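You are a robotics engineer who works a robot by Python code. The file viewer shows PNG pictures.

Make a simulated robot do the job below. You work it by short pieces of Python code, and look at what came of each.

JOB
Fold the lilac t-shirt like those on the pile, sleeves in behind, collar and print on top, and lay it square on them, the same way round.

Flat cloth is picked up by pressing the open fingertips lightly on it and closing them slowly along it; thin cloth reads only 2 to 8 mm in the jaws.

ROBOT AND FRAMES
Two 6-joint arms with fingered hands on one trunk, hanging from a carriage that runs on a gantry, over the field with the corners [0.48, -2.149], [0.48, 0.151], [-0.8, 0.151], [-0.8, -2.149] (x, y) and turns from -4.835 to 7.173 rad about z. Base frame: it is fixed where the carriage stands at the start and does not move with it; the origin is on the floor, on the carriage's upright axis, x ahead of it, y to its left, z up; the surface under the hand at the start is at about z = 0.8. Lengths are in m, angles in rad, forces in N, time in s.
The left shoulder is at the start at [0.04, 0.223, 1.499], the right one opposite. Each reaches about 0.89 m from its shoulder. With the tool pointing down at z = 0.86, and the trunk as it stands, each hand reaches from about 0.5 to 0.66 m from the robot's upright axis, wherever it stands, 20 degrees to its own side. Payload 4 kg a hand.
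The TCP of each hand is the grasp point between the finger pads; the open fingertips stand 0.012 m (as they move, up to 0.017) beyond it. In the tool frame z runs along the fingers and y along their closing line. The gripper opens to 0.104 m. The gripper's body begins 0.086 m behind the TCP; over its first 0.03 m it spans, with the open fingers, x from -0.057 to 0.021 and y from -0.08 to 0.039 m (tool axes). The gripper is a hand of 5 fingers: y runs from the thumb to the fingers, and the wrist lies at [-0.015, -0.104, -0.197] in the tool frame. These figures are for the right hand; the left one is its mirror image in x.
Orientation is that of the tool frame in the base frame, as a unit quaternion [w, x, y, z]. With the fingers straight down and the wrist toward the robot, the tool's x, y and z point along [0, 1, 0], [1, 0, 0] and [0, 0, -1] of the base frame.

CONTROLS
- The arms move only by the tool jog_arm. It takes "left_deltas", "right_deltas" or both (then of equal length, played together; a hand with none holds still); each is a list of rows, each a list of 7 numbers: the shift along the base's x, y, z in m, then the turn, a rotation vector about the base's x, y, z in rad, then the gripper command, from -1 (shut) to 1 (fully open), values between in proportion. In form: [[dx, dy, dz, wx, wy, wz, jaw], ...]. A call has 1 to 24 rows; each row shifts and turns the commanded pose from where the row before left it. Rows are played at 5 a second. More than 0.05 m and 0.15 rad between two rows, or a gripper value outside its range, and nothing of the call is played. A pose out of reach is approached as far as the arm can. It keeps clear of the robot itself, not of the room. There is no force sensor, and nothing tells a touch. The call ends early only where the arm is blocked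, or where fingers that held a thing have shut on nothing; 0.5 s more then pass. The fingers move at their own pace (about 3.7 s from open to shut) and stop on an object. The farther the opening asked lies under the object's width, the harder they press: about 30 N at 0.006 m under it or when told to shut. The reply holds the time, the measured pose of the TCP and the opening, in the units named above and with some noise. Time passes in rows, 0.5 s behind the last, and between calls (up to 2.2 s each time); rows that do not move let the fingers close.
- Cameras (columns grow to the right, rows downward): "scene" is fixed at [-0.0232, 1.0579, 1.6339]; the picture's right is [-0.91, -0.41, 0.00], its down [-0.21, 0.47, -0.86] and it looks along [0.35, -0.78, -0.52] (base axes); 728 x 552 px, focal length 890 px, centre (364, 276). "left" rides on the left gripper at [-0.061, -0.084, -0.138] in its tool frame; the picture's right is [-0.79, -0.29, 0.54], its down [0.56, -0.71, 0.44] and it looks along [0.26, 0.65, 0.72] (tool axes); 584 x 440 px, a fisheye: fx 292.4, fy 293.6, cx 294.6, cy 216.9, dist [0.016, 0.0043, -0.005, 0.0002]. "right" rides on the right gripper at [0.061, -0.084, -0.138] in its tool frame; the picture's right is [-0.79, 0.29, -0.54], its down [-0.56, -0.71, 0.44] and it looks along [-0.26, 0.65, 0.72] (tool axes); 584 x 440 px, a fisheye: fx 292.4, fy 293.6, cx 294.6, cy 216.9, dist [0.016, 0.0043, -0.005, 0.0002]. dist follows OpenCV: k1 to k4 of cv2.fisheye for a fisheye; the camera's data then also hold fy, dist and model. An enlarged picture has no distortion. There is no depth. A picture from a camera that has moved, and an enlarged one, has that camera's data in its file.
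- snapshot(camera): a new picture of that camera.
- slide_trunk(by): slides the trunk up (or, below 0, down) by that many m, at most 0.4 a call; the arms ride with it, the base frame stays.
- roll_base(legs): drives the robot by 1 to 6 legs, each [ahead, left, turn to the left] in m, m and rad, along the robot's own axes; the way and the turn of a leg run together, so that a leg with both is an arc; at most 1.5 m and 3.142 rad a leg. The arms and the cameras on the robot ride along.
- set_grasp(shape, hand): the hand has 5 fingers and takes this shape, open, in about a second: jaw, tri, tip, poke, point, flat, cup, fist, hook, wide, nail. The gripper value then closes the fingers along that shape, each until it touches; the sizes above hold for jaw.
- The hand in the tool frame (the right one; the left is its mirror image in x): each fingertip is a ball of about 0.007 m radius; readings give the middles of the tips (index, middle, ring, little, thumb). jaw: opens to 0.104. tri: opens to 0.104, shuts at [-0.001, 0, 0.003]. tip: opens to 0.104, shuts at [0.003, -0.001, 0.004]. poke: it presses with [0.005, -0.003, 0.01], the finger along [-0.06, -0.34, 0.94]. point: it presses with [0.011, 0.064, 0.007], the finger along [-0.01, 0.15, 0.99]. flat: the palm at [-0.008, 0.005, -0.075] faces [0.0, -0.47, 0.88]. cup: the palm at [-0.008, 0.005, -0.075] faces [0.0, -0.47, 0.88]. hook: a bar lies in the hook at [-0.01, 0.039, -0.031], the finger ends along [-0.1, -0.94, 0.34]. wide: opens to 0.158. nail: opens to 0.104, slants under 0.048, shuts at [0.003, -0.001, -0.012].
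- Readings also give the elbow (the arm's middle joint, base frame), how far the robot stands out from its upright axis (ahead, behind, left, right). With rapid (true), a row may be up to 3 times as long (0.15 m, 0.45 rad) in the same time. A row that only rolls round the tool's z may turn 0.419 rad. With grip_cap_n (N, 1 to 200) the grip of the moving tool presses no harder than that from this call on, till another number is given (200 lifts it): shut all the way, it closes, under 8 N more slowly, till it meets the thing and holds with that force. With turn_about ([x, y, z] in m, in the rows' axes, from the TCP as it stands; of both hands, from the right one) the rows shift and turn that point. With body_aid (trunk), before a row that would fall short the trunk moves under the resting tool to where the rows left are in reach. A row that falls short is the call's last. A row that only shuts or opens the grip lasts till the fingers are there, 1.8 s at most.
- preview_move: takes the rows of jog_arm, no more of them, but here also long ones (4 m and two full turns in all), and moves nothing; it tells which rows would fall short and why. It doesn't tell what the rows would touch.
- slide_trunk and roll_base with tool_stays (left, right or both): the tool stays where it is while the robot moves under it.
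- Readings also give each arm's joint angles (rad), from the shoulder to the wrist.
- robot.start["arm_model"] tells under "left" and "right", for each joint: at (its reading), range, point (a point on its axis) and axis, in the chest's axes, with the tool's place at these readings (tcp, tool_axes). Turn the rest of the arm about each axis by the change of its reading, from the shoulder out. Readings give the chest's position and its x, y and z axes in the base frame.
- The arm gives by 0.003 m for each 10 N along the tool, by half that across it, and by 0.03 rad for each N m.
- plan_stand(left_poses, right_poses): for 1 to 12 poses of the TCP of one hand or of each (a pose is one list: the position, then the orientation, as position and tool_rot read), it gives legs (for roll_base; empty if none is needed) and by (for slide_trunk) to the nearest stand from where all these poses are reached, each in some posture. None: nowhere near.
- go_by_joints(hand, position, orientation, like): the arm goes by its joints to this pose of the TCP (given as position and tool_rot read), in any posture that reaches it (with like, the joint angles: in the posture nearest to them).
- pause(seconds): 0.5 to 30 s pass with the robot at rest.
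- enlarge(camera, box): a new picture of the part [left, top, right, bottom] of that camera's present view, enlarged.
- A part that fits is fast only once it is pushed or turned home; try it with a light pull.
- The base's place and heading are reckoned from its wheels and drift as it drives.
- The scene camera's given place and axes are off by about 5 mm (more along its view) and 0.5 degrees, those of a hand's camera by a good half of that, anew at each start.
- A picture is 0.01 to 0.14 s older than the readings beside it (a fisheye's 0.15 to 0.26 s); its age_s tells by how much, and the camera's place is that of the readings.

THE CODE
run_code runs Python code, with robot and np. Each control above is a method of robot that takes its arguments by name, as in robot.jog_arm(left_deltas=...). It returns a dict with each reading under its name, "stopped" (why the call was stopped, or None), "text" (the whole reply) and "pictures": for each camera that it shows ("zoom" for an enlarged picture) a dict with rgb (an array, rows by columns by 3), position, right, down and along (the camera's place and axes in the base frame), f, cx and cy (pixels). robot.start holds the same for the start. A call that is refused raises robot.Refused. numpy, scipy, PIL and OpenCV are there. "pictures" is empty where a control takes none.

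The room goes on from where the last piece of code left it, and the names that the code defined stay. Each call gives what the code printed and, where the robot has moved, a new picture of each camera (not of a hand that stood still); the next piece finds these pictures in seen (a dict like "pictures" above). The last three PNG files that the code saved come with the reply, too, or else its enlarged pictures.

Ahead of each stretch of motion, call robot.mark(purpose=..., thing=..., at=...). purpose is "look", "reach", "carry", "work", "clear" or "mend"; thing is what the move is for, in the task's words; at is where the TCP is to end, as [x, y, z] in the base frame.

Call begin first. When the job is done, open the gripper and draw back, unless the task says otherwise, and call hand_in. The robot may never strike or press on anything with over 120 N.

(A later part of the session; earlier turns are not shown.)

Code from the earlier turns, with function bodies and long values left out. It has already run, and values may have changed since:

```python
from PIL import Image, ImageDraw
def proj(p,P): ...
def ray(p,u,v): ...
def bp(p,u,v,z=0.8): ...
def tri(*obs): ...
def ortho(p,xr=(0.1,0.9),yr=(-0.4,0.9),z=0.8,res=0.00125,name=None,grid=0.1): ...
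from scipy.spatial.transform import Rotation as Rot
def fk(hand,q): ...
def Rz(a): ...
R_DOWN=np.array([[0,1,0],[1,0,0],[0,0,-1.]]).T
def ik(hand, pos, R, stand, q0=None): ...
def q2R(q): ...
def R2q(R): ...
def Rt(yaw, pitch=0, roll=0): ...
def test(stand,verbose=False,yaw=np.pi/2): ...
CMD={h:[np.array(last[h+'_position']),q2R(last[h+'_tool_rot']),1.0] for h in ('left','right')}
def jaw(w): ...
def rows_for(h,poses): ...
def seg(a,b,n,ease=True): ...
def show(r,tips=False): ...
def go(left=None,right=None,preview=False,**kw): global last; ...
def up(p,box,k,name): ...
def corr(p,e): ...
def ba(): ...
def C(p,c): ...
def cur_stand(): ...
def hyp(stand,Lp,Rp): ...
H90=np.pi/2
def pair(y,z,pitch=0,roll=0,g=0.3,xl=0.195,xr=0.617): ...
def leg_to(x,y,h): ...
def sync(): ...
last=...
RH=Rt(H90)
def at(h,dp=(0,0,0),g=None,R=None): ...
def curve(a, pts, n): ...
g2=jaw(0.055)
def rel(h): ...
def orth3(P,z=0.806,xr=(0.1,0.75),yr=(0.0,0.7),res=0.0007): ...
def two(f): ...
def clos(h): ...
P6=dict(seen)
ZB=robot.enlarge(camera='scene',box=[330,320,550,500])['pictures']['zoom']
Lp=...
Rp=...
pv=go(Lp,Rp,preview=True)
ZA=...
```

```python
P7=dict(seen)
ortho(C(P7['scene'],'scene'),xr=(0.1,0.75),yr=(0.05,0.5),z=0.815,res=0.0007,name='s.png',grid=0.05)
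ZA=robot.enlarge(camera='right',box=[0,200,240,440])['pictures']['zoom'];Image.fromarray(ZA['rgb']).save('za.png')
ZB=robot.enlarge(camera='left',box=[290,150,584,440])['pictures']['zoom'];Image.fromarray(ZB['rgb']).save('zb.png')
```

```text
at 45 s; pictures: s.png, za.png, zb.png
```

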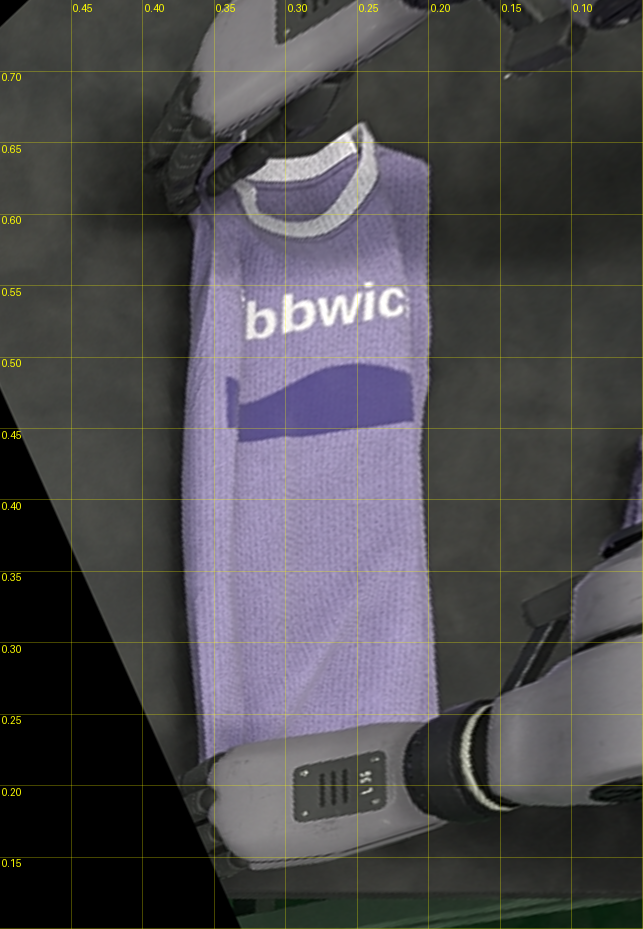

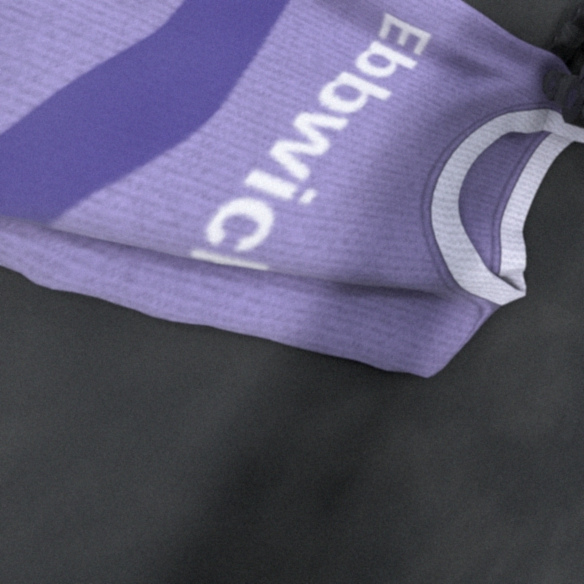

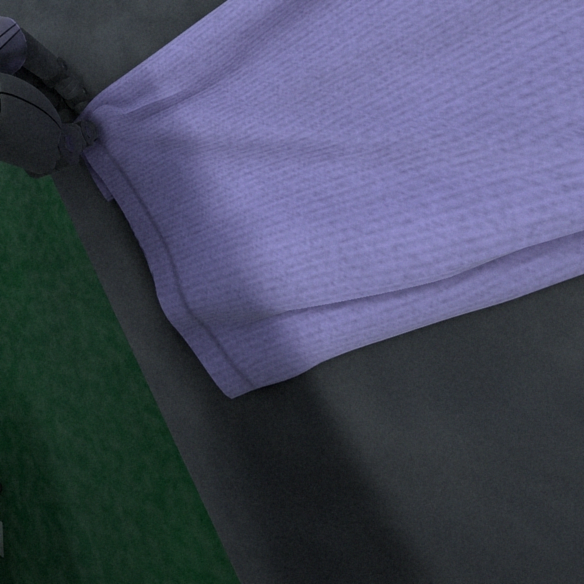

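```python
Lp=seg(CMD['left'],[[0.185,0.368,0.823],Rt(H90,-.32),-1],6)
Rp=seg(CMD['right'],[[0.613,0.381,0.824],Rt(H90,-.32),-1],6)
pv=go(Lp,Rp,preview=True)
if 'fall short' not in pv['text']:
    robot.mark(purpose='work',thing='lilac t-shirt, second side and sleeve in behind',at=[0.185,0.368,0.823])
    r=go(Lp,Rp);show(r)
    ortho(C(r['pictures']['scene'],'scene') if 'scene' in r['pictures'] else C(robot.snapshot(camera='scene')['pictures']['scene'],'scene'),xr=(0.1,0.75),yr=(0.05,0.5),z=0.815,res=0.0007,name='s.png',grid=0.05)
    ZA=robot.enlarge(camera='right',box=[0,200,240,440])['pictures']['zoom'];Image.fromarray(ZA['rgb']).save('za.png')
    ZB=robot.enlarge(camera='left',box=[290,150,584,440])['pictures']['zoom'];Image.fromarray(ZB['rgb']).save('zb.png')
```

```text
right hand would fall short: row 4 (row 4: the arm is stretched; short by 0.006 m and 0.017 rad; the last pose is in reach with the trunk moved by -0.1 m; with body_aid the robot looks for a place from which the rows are in reach)
left fingertips at the last pose, as now bent (base frame): [[0.192, 0.38, 0.814], [0.175, 0.379, 0.814], [0.159, 0.374, 0.819], [0.141, 0.378, 0.831], [0.186, 0.367, 0.823]]
right fingertips at the last pose, as now bent (base frame): [[0.606, 0.392, 0.816], [0.623, 0.391, 0.816], [0.639, 0.387, 0.822], [0.657, 0.39, 0.834], [0.612, 0.38, 0.825]]
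at 45 s; pictures: scene
```

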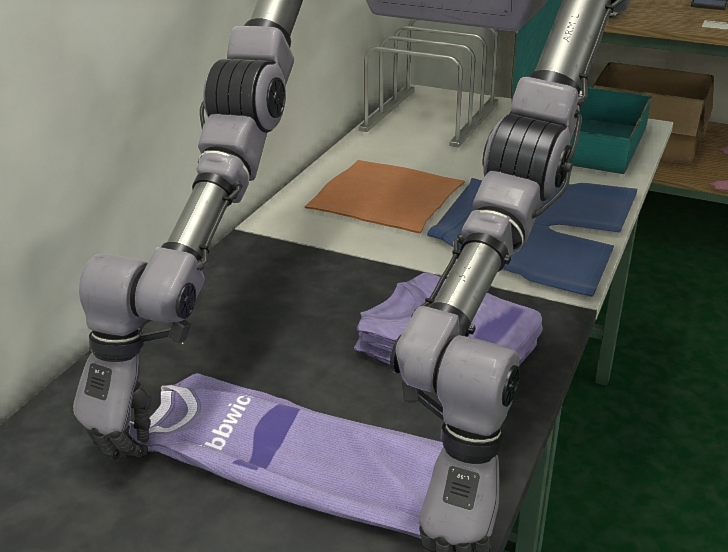

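```python
Lp=seg(CMD['left'],[[0.185,0.368,0.823],Rt(H90,-.24),-1],6)
Rp=seg(CMD['right'],[[0.613,0.381,0.824],Rt(H90,-.24),-1],6)
pv=go(Lp,Rp,preview=True)
def snap(c): return robot.snapshot(camera=c)['pictures'][c]
if 'fall short' not in pv['text']:
    robot.mark(purpose='work',thing='lilac t-shirt, second side and sleeve in behind',at=[0.185,0.368,0.823])
    r=go(Lp,Rp);show(r)
    ortho(C(snap('scene'),'scene'),xr=(0.1,0.75),yr=(0.05,0.5),z=0.815,res=0.0007,name='s.png',grid=0.05)
    ZA=robot.enlarge(camera='right',box=[0,200,240,440])['pictures']['zoom'];Image.fromarray(ZA['rgb']).save('za.png')
    ZB=robot.enlarge(camera='left',box=[290,150,584,440])['pictures']['zoom'];Image.fromarray(ZB['rgb']).save('zb.png')
```

```text
every row is in reach
left fingertips at the last pose, as now bent (base frame): [[0.192, 0.38, 0.815], [0.175, 0.379, 0.815], [0.159, 0.374, 0.82], [0.141, 0.377, 0.832], [0.186, 0.367, 0.822]]
right fingertips at the last pose, as now bent (base frame): [[0.606, 0.392, 0.817], [0.623, 0.392, 0.817], [0.639, 0.387, 0.823], [0.657, 0.389, 0.834], [0.612, 0.38, 0.825]]
t 47.1 stopped None
left [0.1853, 0.3691, 0.8224] cmd [0.185, 0.368, 0.823] w 0.0062 rot err [-0.004  0.002 -0.002]
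right [0.6125, 0.3815, 0.8234] cmd [0.613, 0.381, 0.824] w 0.0053 rot err [-0.001  0.006 -0.001]
at 47 s; pictures: scene, right, left, s.png, za.png, zb.png
```

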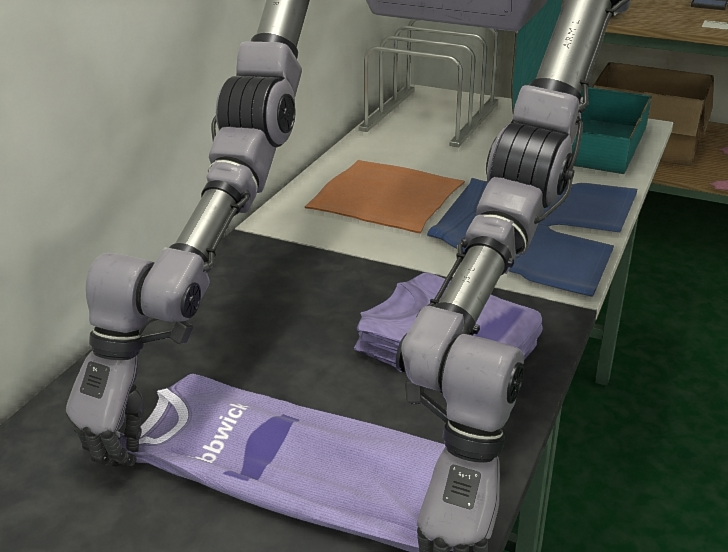

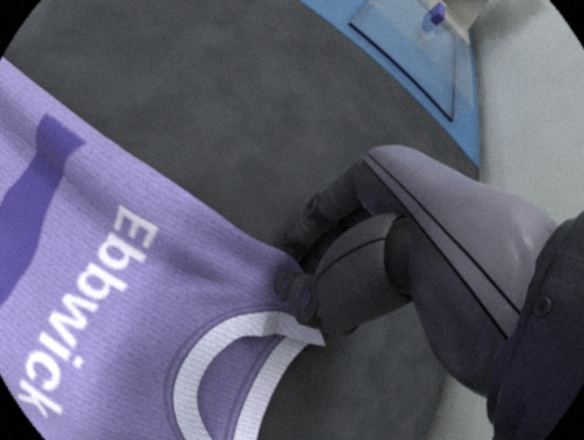

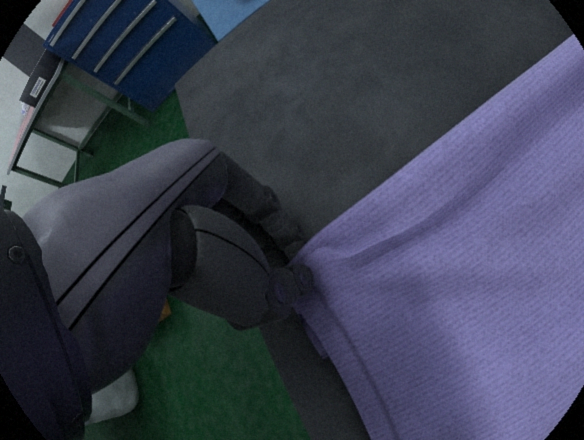

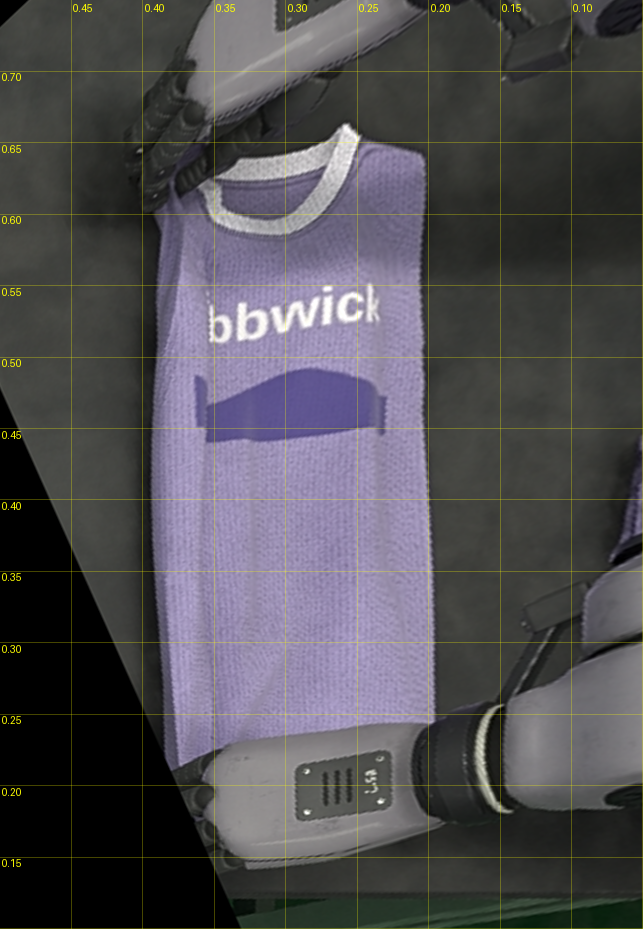

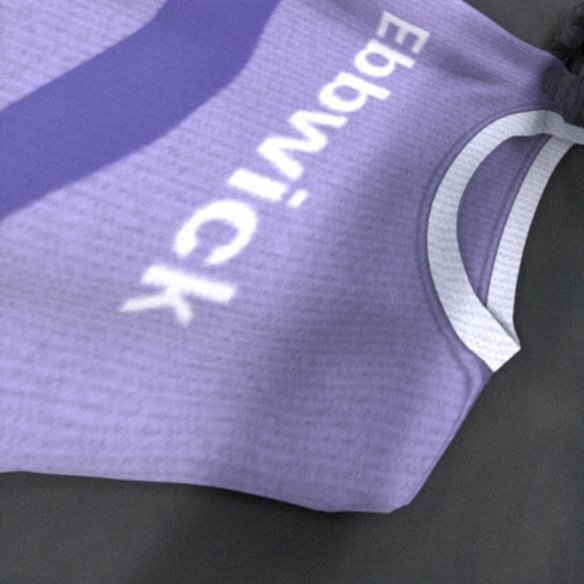

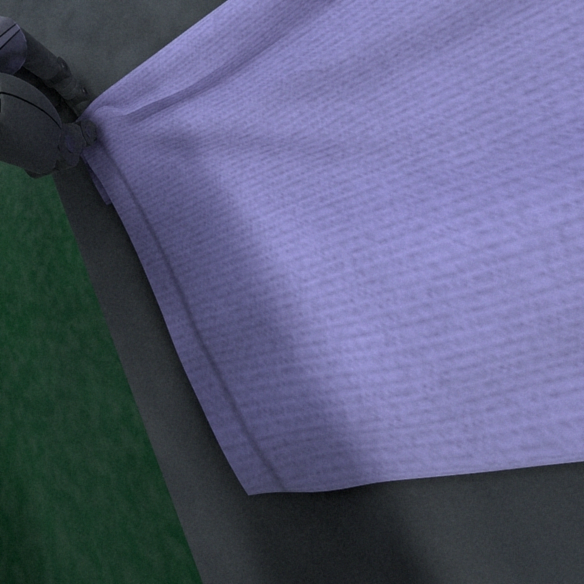

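```python
def rel2(h):
    p=CMD[h][0];out=[]
    for i,(dy,dz,pt) in enumerate([(0,0,.24),(.002,.0,.22),(.004,.001,.20),(.007,.001,.17),(.010,.002,.14),(.013,.002,.11),(.015,.004,.09),(.016,.008,.07),(.016,.016,.05),(.012,.032,.03),(0.0,.055,.01),(-0.02,.08,0),(-0.04,.10,0),(-0.05,.11,0)]):
        out.append([p+[0,dy,dz],Rt(H90,-pt),g2])
    return out
Lp,Rp=rel2('left'),rel2('right')
pv=go(Lp,Rp,preview=True)
if 'fall short' not in pv['text']:
    robot.mark(purpose='clear',thing='lilac t-shirt',at=list(map(float,Lp[-1][0])))
    r=go(Lp,Rp);show(r)
    P8={c:snap(c) for c in ('scene','left','right')}
    orth3(P8,z=0.815,yr=(0.05,0.5))
```

```text
every row is in reach
left fingertips at the last pose, as now bent (base frame): [[0.192, 0.332, 0.928], [0.175, 0.331, 0.928], [0.159, 0.325, 0.931], [0.141, 0.325, 0.944], [0.187, 0.317, 0.932]]
right fingertips at the last pose, as now bent (base frame): [[0.606, 0.344, 0.93], [0.623, 0.343, 0.93], [0.639, 0.337, 0.934], [0.657, 0.337, 0.946], [0.612, 0.33, 0.935]]
t 51.4 stopped None
left [0.1853, 0.319, 0.9318] cmd [0.185, 0.318, 0.933] w 0.0552 rot err [0.    0.    0.002]
right [0.6128, 0.3315, 0.9339] cmd [0.613, 0.331, 0.934] w 0.0549 rot err [ 0.006  0.004 -0.002]
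at 51 s; pictures: scene, right, left, s.png, a.png, b.png
```

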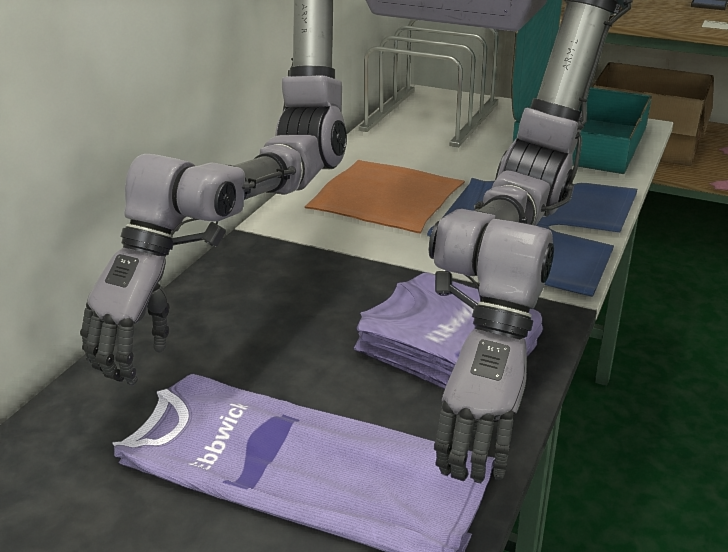

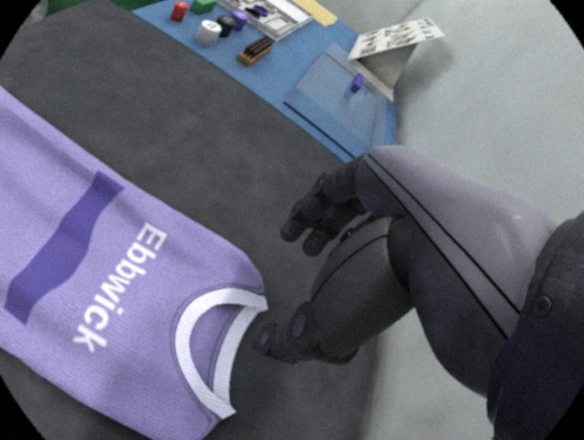

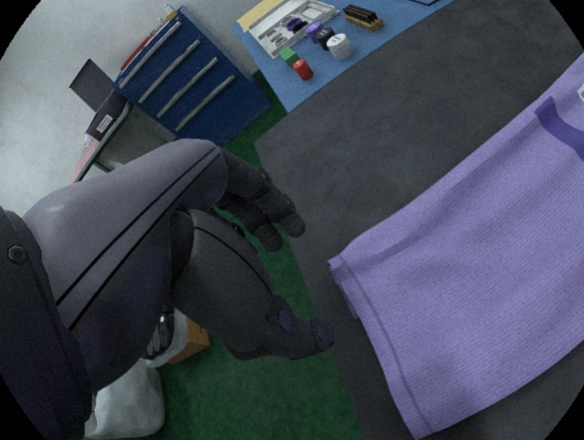

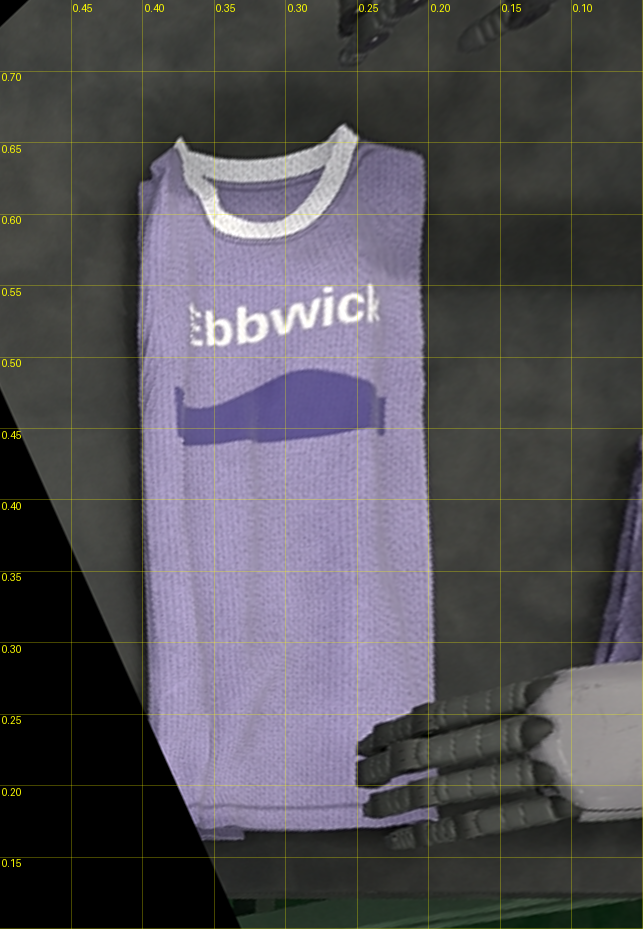

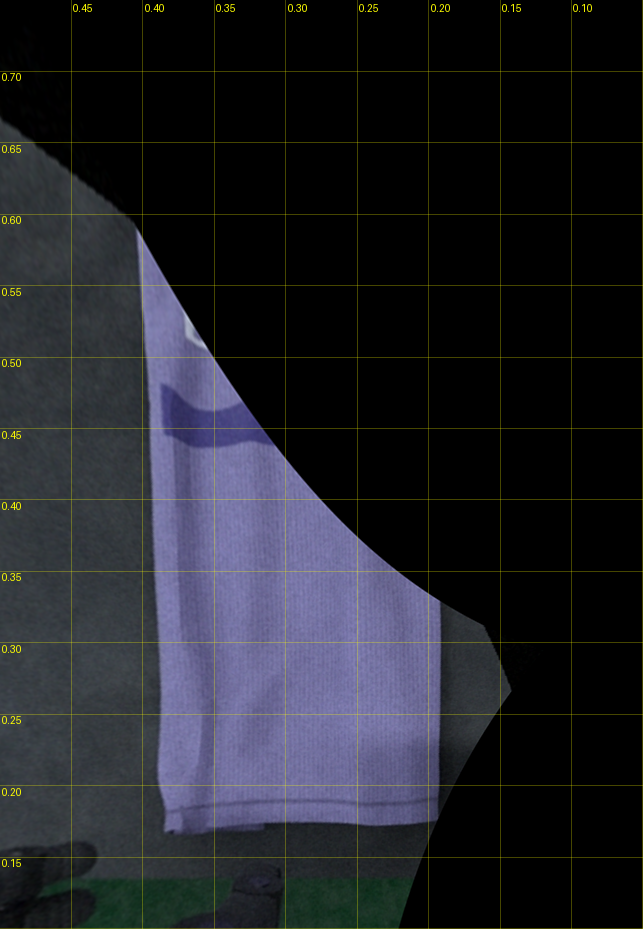

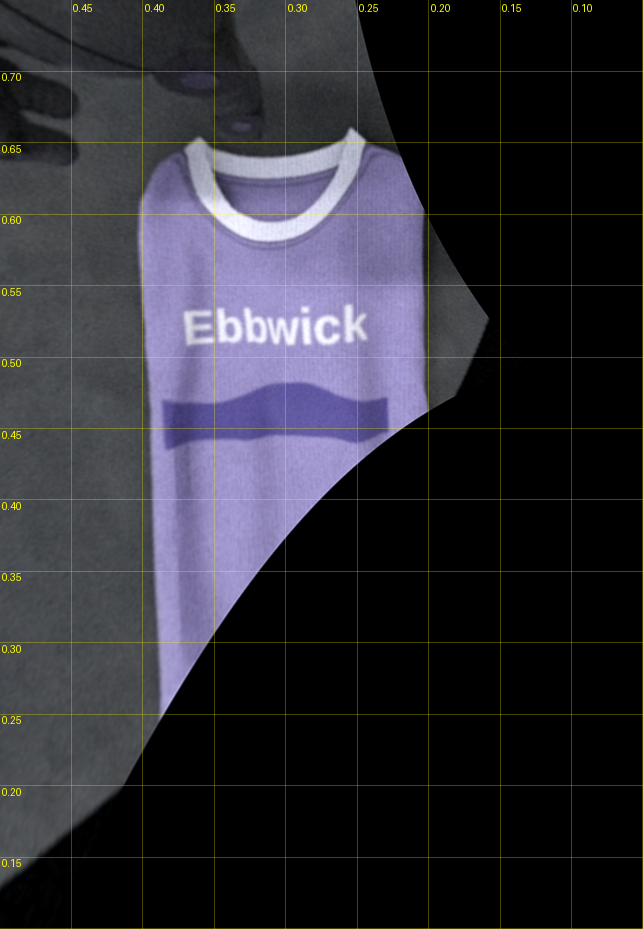

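```python
def hands(cx,cy,z,th,half,yaw,roll,pitch=0,g=-1):
    n=np.array([-np.sin(th),np.cos(th),0]);c=np.array([cx,cy,z])
    def R(s): return Rz(th)@Rot.from_rotvec([0,-pitch,0]).as_matrix()@Rz(-s*yaw)@Rot.from_rotvec([-s*roll,0,0]).as_matrix()@R_DOWN
    return [c+half*n,R(1),g],[c-half*n,R(-1),g]
def short(t): return [l[:150] for l in t]
# how far must the hands be splayed, seen from a square stand?
for yaw,roll in [(0,0),(0,.15),(0,.25),(0,.35),(.25,0),(.45,0),(.6,0),(.25,.12),(.35,.15),(.3,.25)]:
    seq=[hands(0.55,0,0.93,0,0.2,yaw,roll,g=0),hands(0.55,0,0.9,0,0.08,yaw,roll,g=0),hands(0.55,0,0.815,0,0.08,yaw,roll,g=0),hands(0.62,0,1.1,0,0.08,yaw,roll),hands(0.5,0,0.875,0,0.08,yaw,roll,0.3)]
    print(yaw,roll,short(hyp((0,0,0,1.4),[s[0] for s in seq],[s[1] for s in seq])))
```

```text
0 0 ["left hand would fall short: row 2, 3, 4, 5 (row 2: the arm would meet the robot's body; short by 0.124 m and 0.0 rad; the last pose is in reach with t", "right hand would fall short: row 2, 3, 4, 5 (row 2: the arm would meet the robot's body; short by 0.124 m and 0.0 rad; the last pose is in reach with "]
0 0.15 ["left hand would fall short: row 2, 3, 4, 5 (row 2: the arm would meet the robot's body; short by 0.093 m and 0.0 rad; the last pose is in reach with t", "right hand would fall short: row 2, 3, 4, 5 (row 2: the arm would meet the robot's body; short by 0.093 m and 0.0 rad; the last pose is in reach with "]
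0 0.25 ["left hand would fall short: row 2, 3, 4, 5 (row 2: the arm would meet the robot's body; short by 0.072 m and 0.0 rad; another posture of the arm reach", "right hand would fall short: row 2, 3, 4, 5 (row 2: the arm would meet the robot's body; short by 0.072 m and 0.0 rad; another posture of the arm reac"]
0 0.35 ["left hand would fall short: row 2, 3, 4, 5 (row 2: the arm would meet the robot's body; short by 0.05 m and 0.0 rad; another posture of the arm reache", "right hand would fall short: row 2, 3, 4, 5 (row 2: the arm would meet the robot's body; short by 0.05 m and 0.0 rad; another posture of the arm reach"]
0.25 0 ["left hand would fall short: row 2, 3, 4, 5 (row 2: the arm would meet the robot's body; short by 0.097 m and 0.0 rad; the last pose is in reach with t", "right hand would fall short: row 2, 3, 4, 5 (row 2: the arm would meet the robot's body; short by 0.097 m and 0.0 rad; the last pose is in reach with "]
0.45 0 ["left hand would fall short: row 2, 3, 4, 5 (row 2: the arm would meet the robot's body; short by 0.075 m and 0.0 rad; another posture of the arm reach", "right hand would fall short: row 2, 3, 4, 5 (row 2: the arm would meet the robot's body; short by 0.075 m and 0.0 rad; another posture of the arm reac"]
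0.6 0 ["left hand would fall short: row 2, 3, 4, 5 (row 2: the arm would meet the robot's body; short by 0.058 m and 0.0 rad; another posture of the arm reach", "right hand would fall short: row 2, 3, 4, 5 (row 2: the arm would meet the robot's body; short by 0.058 m and 0.0 rad; another posture of the arm reac"]
0.25 0.12 ["left hand would fall short: row 2, 3, 4, 5 (row 2: the arm would meet the robot's body; short by 0.071 m and 0.0 rad; another posture of the arm reach", "right hand would fall short: row 2, 3, 4, 5 (row 2: the arm would meet the robot's body; short by 0.071 m and 0.0 rad; another posture of the arm reac"]
0.35 0.15 ["left hand would fall short: row 2, 3, 4, 5 (row 2: the arm would meet the robot's body; short by 0.053 m and 0.0 rad; another posture of the arm reach", "right hand would fall short: row 2, 3, 4, 5 (row 2: the arm would meet the robot's body; short by 0.053 m and 0.0 rad; another posture of the arm reac"]
0.3 0.25 ["left hand would fall short: row 2, 3, 4, 5 (row 2: the arm would meet the robot's body; short by 0.035 m and 0.0 rad; another posture of the arm reach", "right hand would fall short: row 2, 3, 4, 5 (row 2: the arm would meet the robot's body; short by 0.035 m and 0.0 rad; another posture of the arm reac"]
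at 51 s; pictures: scene
```

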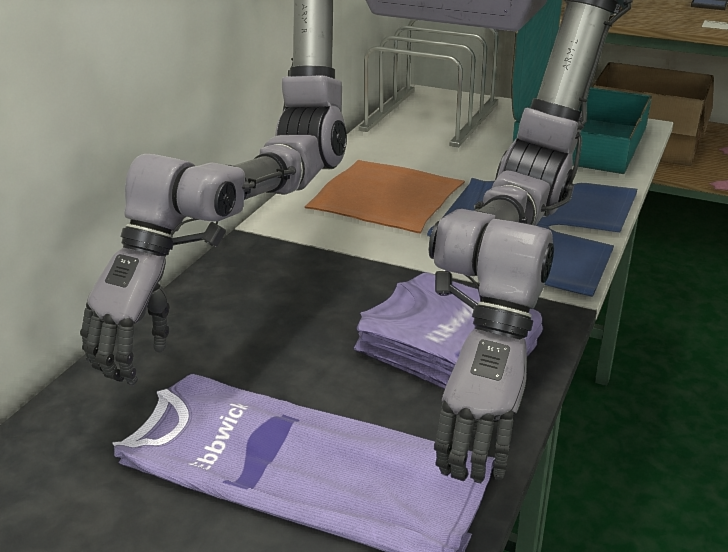

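```python
import re
def shortby(t):
    o={}
    for l in t:
        m=re.match(r'(left|right) hand would fall short: row ([\d, ]+) \(row \d+: ([^;]+); short by ([\d.]+)',l)
        if m: o[m.group(1)[0]]=(m.group(2).strip(),m.group(3)[-14:],float(m.group(4)))
    return o or 'ok'
for ahead in (0.55,0.65):
  for yaw,roll in [(0,.5),(0,.7),(.3,.4),(.5,.3),(.5,.45),(.7,.15),(.7,.3),(.9,0),(.9,.2),(1.2,0),(1.57,0)]:
    seq=[hands(ahead,0,0.93,0,0.22,yaw,roll,g=0),hands(ahead,0,0.83,0,0.2,yaw,roll,g=0),hands(ahead,0,0.815,0,0.08,yaw,roll,g=0),hands(ahead,0,1.1,0,0.08,yaw,roll)]
    q,e,m,pts=ik('left',seq[2][0][0],seq[2][0][1],(0,0,0,1.4),last['left_joint angles'])
    q2,e2,m2,pts2=ik('left',seq[3][0][0],seq[3][0][1],(0,0,0,1.4),q)
    print(ahead,yaw,roll,shortby(hyp((0,0,0,1.4),[s[0] for s in seq],[s[1] for s in seq])),'j2',q[1].round(2),q2[1].round(2),'wrist',pts[5])
```

```text
0.55 0 0.5 {'l': ('4', "e robot's body", 0.269), 'r': ('4', "e robot's body", 0.27)} j2 -0.19 -0.36 wrist [0.446 0.188 0.981]
0.55 0 0.7 {'l': ('4', "e robot's body", 0.074), 'r': ('4', "e robot's body", 0.073)} j2 -0.1 -0.23 wrist [0.446 0.218 0.956]
0.55 0.3 0.4 {'l': ('4', "e robot's body", 0.197), 'r': ('4', "e robot's body", 0.199)} j2 -0.16 -0.29 wrist [0.477 0.197 0.991]
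0.55 0.5 0.3 {'l': ('4', "e robot's body", 0.183), 'r': ('4', "e robot's body", 0.184)} j2 -0.16 -0.28 wrist [0.493 0.194 0.999]
0.55 0.5 0.45 ok j2 -0.1 -0.18 wrist [0.506 0.217 0.986]
0.55 0.7 0.15 {'l': ('4', "e robot's body", 0.233), 'r': ('4', "e robot's body", 0.235)} j2 -0.19 -0.32 wrist [0.499 0.181 1.008]
0.55 0.7 0.3 ok j2 -0.13 -0.22 wrist [0.517 0.203 0.999]
0.55 0.9 0 {'l': ('4', "e robot's body", 0.273), 'r': ('4', "e robot's body", 0.275)} j2 -0.21 -0.35 wrist [0.497 0.171 1.012]
0.55 0.9 0.2 ok j2 -0.14 -0.24 wrist [0.527 0.195 1.005]
0.55 1.2 0 ok j2 -0.17 -0.27 wrist [0.526 0.183 1.012]
0.55 1.57 0 {'l': ('4', ' the shoulder)', 0.036), 'r': ('4', ' the shoulder)', 0.037)} j2 -0.14 -0.21 wrist [0.565 0.184 1.012]
0.65 0 0.5 ok j2 -0.14 -0.24 wrist [0.546 0.188 0.981]
0.65 0 0.7 {'l': ('2, 3', 'm is stretched', 0.01), 'r': ('2, 3', 'm is stretched', 0.011)} j2 -0.06 -0.15 wrist [0.54  0.216 0.96 ]
0.65 0.3 0.4 {'l': ('2, 3', 'm is stretched', 0.015), 'r': ('2, 3', 'm is stretched', 0.013)} j2 -0.12 -0.19 wrist [0.565 0.195 0.995]
0.65 0.5 0.3 {'l': ('2, 3', 'm is stretched', 0.03), 'r': ('2, 3', 'm is stretched', 0.03)} j2 -0.13 -0.19 wrist [0.573 0.19  1.006]
0.65 0.5 0.45 {'l': ('2, 3, 4', 'm is stretched', 0.074), 'r': ('2, 3, 4', 'm is stretched', 0.075)} j2 -0.09 -0.12 wrist [0.571 0.209 1.001]
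0.65 0.7 0.15 {'l': ('2, 3', 'm is stretched', 0.029), 'r': ('2, 3', 'm is stretched', 0.029)} j2 -0.15 -0.21 wrist [0.577 0.179 1.014]
0.65 0.7 0.3 {'l': ('2, 3, 4', 'm is stretched', 0.077), 'r': ('2, 3, 4', 'm is stretched', 0.078)} j2 -0.11 -0.15 wrist [0.578 0.197 1.013]
0.65 0.9 0 {'l': ('2, 3', 'm is stretched', 0.018), 'r': ('2, 3', 'm is stretched', 0.019)} j2 -0.16 -0.24 wrist [0.578 0.17  1.017]
0.65 0.9 0.2 {'l': ('2, 3, 4', 'm is stretched', 0.091), 'r': ('2, 3, 4', 'm is stretched', 0.091)} j2 -0.13 -0.16 wrist [0.583 0.19  1.02 ]
0.65 1.2 0 {'l': ('2, 3, 4', 'm is stretched', 0.076), 'r': ('2, 3, 4', 'm is stretched', 0.077)} j2 -0.14 -0.19 wrist [0.585 0.18  1.025]
0.65 1.57 0 {'l': ('1, 2, 3, 4', 'm is stretched', 0.01), 'r': ('1, 2, 3, 4', 'm is stretched', 0.009)} j2 -0.14 -0.15 wrist [0.593 0.181 1.036]
at 51 s; pictures: scene
```

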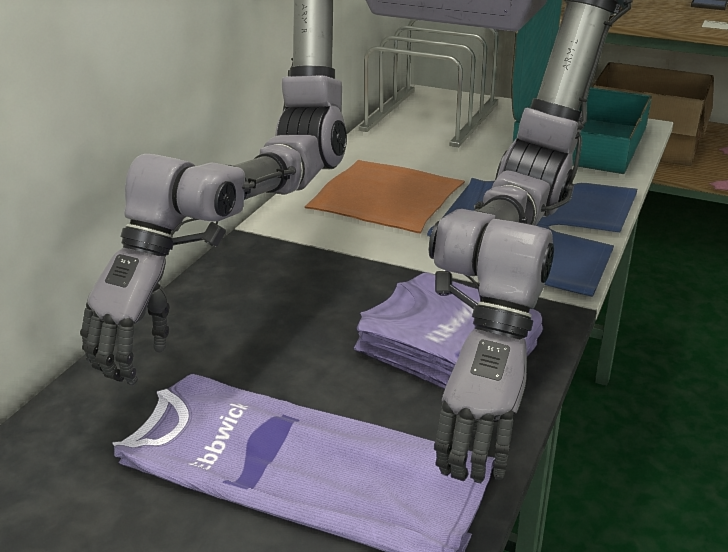

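```python
for zc,ahead in ((1.5,0.56),(1.45,0.61),(1.4,0.65),(1.35,0.69),(1.3,0.72)):
  for yaw,roll in [(0,.1),(0,.2),(0,.3),(0,.4),(.2,.1),(.2,.2),(.35,0.1),(.35,.2)]:
    a=ahead-0.1*yaw
    seq=[hands(0.6,0,zc-0.48,0,0.22,yaw,roll,g=0),hands(a-0.02,0,0.84,0,0.2,yaw,roll,g=0),hands(a,0,0.815,0,0.082,yaw,roll,g=0),hands(a,0,0.87,0,0.082,yaw,roll,g=0)]
    q,e,m,pts=ik('left',seq[2][0][0],seq[2][0][1],(0,0,0,zc),last['left_joint angles'])
    print(zc,round(a,3),yaw,roll,shortby(hyp((0,0,0,zc),[s[0] for s in seq],[s[1] for s in seq])),'j2',q[1].round(2),'j4',q[3].round(2),'elbow',pts[3])
```

```text
1.5 0.56 0 0.1 {'l': ('4', "e robot's body", 0.05), 'r': ('4', "e robot's body", 0.048)} j2 -0.23 j4 0.27 elbow [0.227 0.145 1.22 ]
1.5 0.56 0 0.2 {'l': ('4', "e robot's body", 0.042), 'r': ('4', "e robot's body", 0.045)} j2 -0.23 j4 0.38 elbow [0.224 0.144 1.218]
1.5 0.56 0 0.3 {'l': ('4', "e robot's body", 0.027), 'r': ('4', "e robot's body", 0.03)} j2 -0.2 j4 0.46 elbow [0.224 0.153 1.216]
1.5 0.56 0 0.4 ok j2 -0.16 j4 0.48 elbow [0.23  0.167 1.217]
1.5 0.54 0.2 0.1 {'l': ('3, 4', "e robot's body", 0.028), 'r': ('3, 4', "e robot's body", 0.03)} j2 -0.24 j4 0.62 elbow [0.194 0.14  1.202]
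1.5 0.54 0.2 0.2 {'l': ('4', "e robot's body", 0.044), 'r': ('4', "e robot's body", 0.045)} j2 -0.21 j4 0.65 elbow [0.199 0.152 1.201]
1.5 0.525 0.35 0.1 {'l': ('3, 4', "e robot's body", 0.015), 'r': ('3, 4', "e robot's body", 0.018)} j2 -0.23 j4 0.75 elbow [0.18  0.146 1.194]
1.5 0.525 0.35 0.2 {'l': ('4', "e robot's body", 0.03), 'r': ('4', "e robot's body", 0.032)} j2 -0.19 j4 0.74 elbow [0.19  0.159 1.195]
1.45 0.61 0 0.1 {'l': ('4', "e robot's body", 0.034), 'r': ('4', "e robot's body", 0.037)} j2 -0.26 j4 0.38 elbow [0.249 0.136 1.189]
1.45 0.61 0 0.2 {'l': ('4', "e robot's body", 0.019), 'r': ('4', "e robot's body", 0.022)} j2 -0.24 j4 0.46 elbow [0.246 0.143 1.185]
1.45 0.61 0 0.3 ok j2 -0.21 j4 0.51 elbow [0.247 0.152 1.183]
1.45 0.61 0 0.4 ok j2 -0.17 j4 0.51 elbow [0.252 0.165 1.183]
1.45 0.59 0.2 0.1 {'l': ('4', "e robot's body", 0.044), 'r': ('4', "e robot's body", 0.046)} j2 -0.25 j4 0.66 elbow [0.221 0.139 1.168]
1.45 0.59 0.2 0.2 {'l': ('4', "e robot's body", 0.013), 'r': ('4', "e robot's body", 0.015)} j2 -0.21 j4 0.68 elbow [0.226 0.151 1.168]
1.45 0.575 0.35 0.1 {'l': ('4', "e robot's body", 0.041), 'r': ('4', "e robot's body", 0.044)} j2 -0.23 j4 0.78 elbow [0.209 0.145 1.159]
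1.45 0.575 0.35 0.2 ok j2 -0.19 j4 0.76 elbow [0.218 0.158 1.161]
1.4 0.65 0 0.1 {'l': ('4', "e robot's body", 0.006), 'r': ('4', "e robot's body", 0.009)} j2 -0.26 j4 0.45 elbow [0.268 0.134 1.156]
1.4 0.65 0 0.2 ok j2 -0.24 j4 0.52 elbow [0.266 0.142 1.152]
1.4 0.65 0 0.3 ok j2 -0.21 j4 0.55 elbow [0.266 0.152 1.149]
1.4 0.65 0 0.4 ok j2 -0.17 j4 0.56 elbow [0.269 0.163 1.149]
1.4 0.63 0.2 0.1 {'l': ('4', "e robot's body", 0.01), 'r': ('4', "e robot's body", 0.013)} j2 -0.25 j4 0.7 elbow [0.244 0.138 1.134]
1.4 0.63 0.2 0.2 ok j2 -0.21 j4 0.71 elbow [0.249 0.15  1.135]
1.4 0.615 0.35 0.1 {'r': ('4', "e robot's body", 0.003)} j2 -0.23 j4 0.81 elbow [0.233 0.144 1.125]
1.4 0.615 0.35 0.2 ok j2 -0.19 j4 0.79 elbow [0.242 0.157 1.128]
1.35 0.69 0 0.1 ok j2 -0.26 j4 0.38 elbow [0.3   0.134 1.14 ]
1.35 0.69 0 0.2 ok j2 -0.24 j4 0.45 elbow [0.297 0.143 1.134]
1.35 0.69 0 0.3 ok j2 -0.21 j4 0.49 elbow [0.297 0.153 1.13 ]
1.35 0.69 0 0.4 ok j2 -0.17 j4 0.49 elbow [0.3   0.164 1.13 ]
1.35 0.67 0.2 0.1 ok j2 -0.25 j4 0.66 elbow [0.275 0.139 1.111]
1.35 0.67 0.2 0.2 ok j2 -0.21 j4 0.66 elbow [0.28  0.151 1.112]
1.35 0.655 0.35 0.1 ok j2 -0.23 j4 0.77 elbow [0.265 0.145 1.099]
1.35 0.655 0.35 0.2 ok j2 -0.19 j4 0.74 elbow [0.273 0.158 1.104]
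1.3 0.72 0 0.1 ok j2 -0.26 j4 0.35 elbow [0.321 0.134 1.12 ]
1.3 0.72 0 0.2 ok j2 -0.23 j4 0.43 elbow [0.318 0.143 1.111]
1.3 0.72 0 0.3 ok j2 -0.21 j4 0.47 elbow [0.317 0.153 1.106]
1.3 0.72 0 0.4 ok j2 -0.17 j4 0.48 elbow [0.319 0.164 1.105]
1.3 0.7 0.2 0.1 ok j2 -0.24 j4 0.64 elbow [0.297 0.14  1.085]
1.3 0.7 0.2 0.2 ok j2 -0.21 j4 0.64 elbow [0.302 0.151 1.086]
1.3 0.685 0.35 0.1 ok j2 -0.23 j4 0.76 elbow [0.288 0.145 1.072]
1.3 0.685 0.35 0.2 ok j2 -0.19 j4 0.73 elbow [0.296 0.158 1.077]
at 51 s; pictures: scene
```

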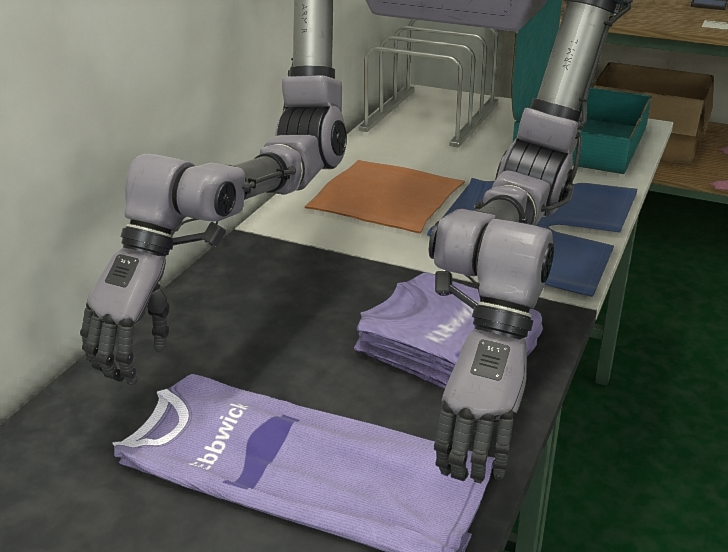

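```python
TH=np.radians(1.3);PC=np.array([0.405,0.2965]);HALF=0.078
def along(c,th,d): return c+d*np.array([np.cos(th),np.sin(th)])
def pickseq(r0=0.15,r1=0.35,pitch=0.02):
    S=[]
    for d,z,ro,gg in [(0.04,0.93,r1,0.3),(0.01,0.86,(r0+r1)/2,0.3),(0,0.83,r0,0.3),(0,0.813,r0,0.3),(0.02,0.85,r0+.08,-1),(0.10,0.94,r1,-1),(0.17,1.03,r1,-1),(0.2,1.125,r1,-1)]:
        S.append(hands(*along(PC,TH,d),z,TH,HALF,0,ro,pitch,gg))
    return S
for zc in (1.42,1.45,1.48):
  for xr_ in (-0.14,-0.17,-0.2):
    for hd in (10,13,16):
        st=(xr_,0.148,np.radians(hd),zc)
        S=[hands(*along(np.array(st[:2]),st[2],0.6),zc-0.47,st[2],0.21,0,0.2,g=0)]+pickseq()
        print(zc,xr_,hd,shortby(hyp(st,[s[0] for s in S],[s[1] for s in S])))
```

```text
1.42 -0.14 10 {'r': ('2, 3, 4, 5, 6, 7, 8, 9', "e robot's body", 0.112)}
1.42 -0.14 13 {'l': ('4, 5', "e robot's body", 0.02), 'r': ('2, 3, 4, 5, 6, 7, 8, 9', "e robot's body", 0.086)}
1.42 -0.14 16 {'l': ('3, 4, 5, 8, 9', "e robot's body", 0.025), 'r': ('2, 3, 4, 5, 6, 7, 8', "e robot's body", 0.06)}
1.42 -0.17 10 {'l': ('8, 9', 'm is stretched', 0.034), 'r': ('2, 3, 4, 5, 6, 7, 8', "e robot's body", 0.1)}
1.42 -0.17 13 {'l': ('8, 9', 'm is stretched', 0.077), 'r': ('2, 3, 4, 5, 6, 7', "e robot's body", 0.07)}
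1.42 -0.17 16 {'l': ('7, 8, 9', 'm is stretched', 0.009), 'r': ('2, 3, 4, 5, 6, 7', "e robot's body", 0.044)}
1.42 -0.2 10 {'l': ('7, 8, 9', 'm is stretched', 0.029), 'r': ('2, 3, 4, 5, 6, 7, 8, 9', "e robot's body", 0.08)}
1.42 -0.2 13 {'l': ('7, 8, 9', 'm is stretched', 0.07), 'r': ('2, 3, 4, 5, 6, 7', "e robot's body", 0.046)}
1.42 -0.2 16 {'l': ('5, 6, 7, 8, 9', 'm is stretched', 0.01), 'r': ('2, 3, 4, 5, 6, 7', "e robot's body", 0.016)}
1.45 -0.14 10 {'r': ('2, 3, 4, 5, 6, 7, 8, 9', "e robot's body", 0.115)}
1.45 -0.14 13 {'l': ('8, 9', 'm is stretched', 0.011), 'r': ('2, 3, 4, 5, 6, 7, 8', "e robot's body", 0.087)}
1.45 -0.14 16 {'l': ('4, 8, 9', "e robot's body", 0.012), 'r': ('2, 3, 4, 5, 6, 7, 8', "e robot's body", 0.061)}
1.45 -0.17 10 {'l': ('8, 9', 'm is stretched', 0.086), 'r': ('2, 3, 4, 5, 6, 7, 8', "e robot's body", 0.101)}
1.45 -0.17 13 {'l': ('7, 8, 9', 'm is stretched', 0.026), 'r': ('2, 3, 4, 5, 6, 7', "e robot's body", 0.07)}
1.45 -0.17 16 {'l': ('5, 7, 8, 9', 'm is stretched', 0.005), 'r': ('2, 3, 4, 5, 6, 7', "e robot's body", 0.044)}
1.45 -0.2 10 {'l': ('5, 7, 8, 9', 'm is stretched', 0.01), 'r': ('2, 3, 4, 5, 6, 7, 8, 9', "e robot's body", 0.075)}
1.45 -0.2 13 {'l': ('4, 5, 6, 7, 8, 9', 'm is stretched', 0.017), 'r': ('2, 3, 4, 5, 6, 7', "e robot's body", 0.04)}
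1.45 -0.2 16 {'l': ('3, 4, 5, 6, 7, 8, 9', 'm is stretched', 0.036), 'r': ('2, 3, 4, 5, 6', "e robot's body", 0.004)}
1.48 -0.14 10 {'l': ('8', 'm is stretched', 0.019), 'r': ('2, 3, 4, 5, 6, 7, 8, 9', "e robot's body", 0.118)}
1.48 -0.14 13 {'l': ('8, 9', 'm is stretched', 0.076), 'r': ('2, 3, 4, 5, 6, 7, 8', "e robot's body", 0.091)}
1.48 -0.14 16 {'l': ('7, 8, 9', 'm is stretched', 0.031), 'r': ('2, 3, 4, 5, 6, 7, 8', "e robot's body", 0.065)}
1.48 -0.17 10 {'l': ('5, 7, 8, 9', 'm is stretched', 0.008), 'r': ('2, 3, 4, 5, 6, 7', "e robot's body", 0.102)}
1.48 -0.17 13 {'l': ('4, 5, 6, 7, 8, 9', 'm is stretched', 0.006), 'r': ('2, 3, 4, 5, 6, 7', "e robot's body", 0.072)}
1.48 -0.17 16 {'l': ('3, 4, 5, 6, 7, 8, 9', 'm is stretched', 0.006), 'r': ('2, 3, 4, 5, 6, 7', "e robot's body", 0.044)}
1.48 -0.2 10 {'l': ('3, 4, 5, 6, 7, 8, 9', 'm is stretched', 0.019), 'r': ('2, 3, 4, 5, 6, 7, 8, 9', "e robot's body", 0.068)}
1.48 -0.2 13 {'l': ('2, 3, 4, 5, 6, 7, 8, 9', 'm is stretched', 0.003), 'r': ('2, 3, 4, 5, 6, 8, 9', "e robot's body", 0.015)}
1.48 -0.2 16 {'l': ('2, 3, 4, 5, 6, 7, 8, 9', 'm is stretched', 0.017), 'r': ('5, 8', ' the shoulder)', 0.008)}
at 51 s; pictures: scene
```

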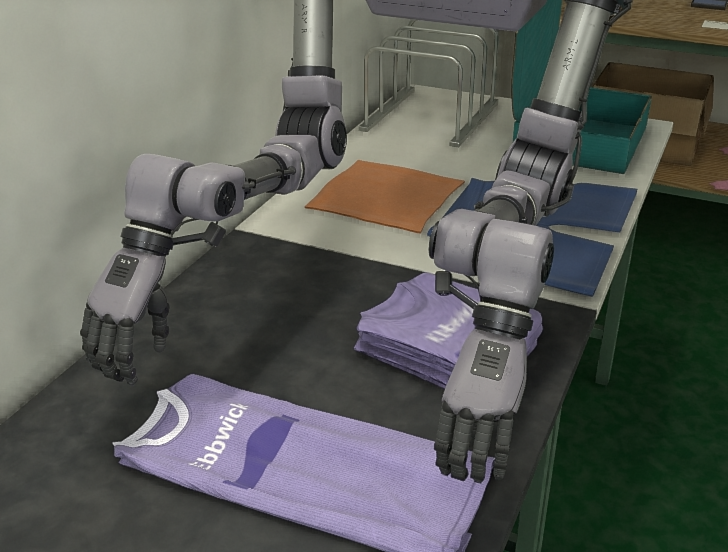

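```python
def hands2(c,z,th,half,yl,yr,rl,rr,pitch=0,g=-1):
    return hands(*c,z,th,half,yl,rl,pitch,g)[0],hands(*c,z,th,half,yr,rr,pitch,g)[1]
res=[]
for zc in (1.22,1.27,1.32):
  for dist in (0.66,0.69,0.72):
    for dh in (0,2,4):
      for yr_ in (0.2,):
        b=np.arcsin((PC[1]-0.148)/dist);st=(PC[0]-dist*np.cos(b),0.148,b+np.radians(dh),zc)
        S=[hands(*along(np.array(st[:2]),st[2],0.66),zc-0.42,st[2],0.21,0,0.2,g=0)]
        for d,z,ro,gg in [(0.0,0.90,.3,0.3),(0,0.84,.15,0.3),(0,0.813,.15,0.3),(0.01,0.85,.25,-1),(0.04,0.91,.35,-1)]:
            S.append(hands2(along(PC,TH,d),z,TH,HALF,0,yr_,ro,ro,0.02,gg))
        print(zc,dist,dh,np.round(st,3),shortby(hyp(st,[s[0] for s in S],[s[1] for s in S])))
```

```text
1.22 0.66 0 [-0.238  0.148  0.227  1.22 ] {'r': ('2, 3, 4, 5', "e robot's body", 0.026)}
1.22 0.66 2 [-0.238  0.148  0.262  1.22 ] {'r': ('2, 3, 4, 5', "e robot's body", 0.008)}
1.22 0.66 4 [-0.238  0.148  0.297  1.22 ] {'l': ('3, 4', "e robot's body", 0.02), 'r': ('3, 4', "e robot's body", 0.044)}
1.22 0.69 0 [-0.269  0.148  0.217  1.22 ] {'r': ('3, 4', "e robot's body", 0.036)}
1.22 0.69 2 [-0.269  0.148  0.252  1.22 ] ok
1.22 0.69 4 [-0.269  0.148  0.287  1.22 ] ok
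1.22 0.72 0 [-0.3    0.148  0.208  1.22 ] ok
1.22 0.72 2 [-0.3    0.148  0.243  1.22 ] {'l': ('6', 'm is stretched', 0.014)}
1.22 0.72 4 [-0.3    0.148  0.278  1.22 ] {'l': ('6', 'm is stretched', 0.045)}
1.27 0.66 0 [-0.238  0.148  0.227  1.27 ] {'r': ('2, 3, 4, 5', "e robot's body", 0.024)}
1.27 0.66 2 [-0.238  0.148  0.262  1.27 ] {'r': ('2, 3, 4, 5', "e robot's body", 0.008)}
1.27 0.66 4 [-0.238  0.148  0.297  1.27 ] {'r': ('3, 4', "e robot's body", 0.046)}
1.27 0.69 0 [-0.269  0.148  0.217  1.27 ] {'r': ('3, 4', "e robot's body", 0.029)}
1.27 0.69 2 [-0.269  0.148  0.252  1.27 ] ok
1.27 0.69 4 [-0.269  0.148  0.287  1.27 ] ok
1.27 0.72 0 [-0.3    0.148  0.208  1.27 ] {'l': ('6', 'm is stretched', 0.034)}
1.27 0.72 2 [-0.3    0.148  0.243  1.27 ] {'l': ('4, 5, 6', 'm is stretched', 0.016)}
1.27 0.72 4 [-0.3    0.148  0.278  1.27 ] {'l': ('3, 4, 5, 6', 'm is stretched', 0.011)}
1.32 0.66 0 [-0.238  0.148  0.227  1.32 ] {'r': ('2, 3, 4, 5', "e robot's body", 0.02)}
1.32 0.66 2 [-0.238  0.148  0.262  1.32 ] {'r': ('2, 3, 4', "e robot's body", 0.006)}
1.32 0.66 4 [-0.238  0.148  0.297  1.32 ] {'r': ('3, 4', "e robot's body", 0.038)}
1.32 0.69 0 [-0.269  0.148  0.217  1.32 ] ok
1.32 0.69 2 [-0.269  0.148  0.252  1.32 ] {'l': ('4, 6', 'm is stretched', 0.006)}
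1.32 0.69 4 [-0.269  0.148  0.287  1.32 ] {'l': ('4, 5, 6', 'm is stretched', 0.019)}
1.32 0.72 0 [-0.3    0.148  0.208  1.32 ] {'l': ('3, 4, 5, 6', 'm is stretched', 0.021)}
1.32 0.72 2 [-0.3    0.148  0.243  1.32 ] {'l': ('3, 4, 5, 6', 'm is stretched', 0.044)}
1.32 0.72 4 [-0.3    0.148  0.278  1.32 ] {'l': ('2, 3, 4, 5, 6', 'm is stretched', 0.006)}
at 51 s; pictures: scene
```

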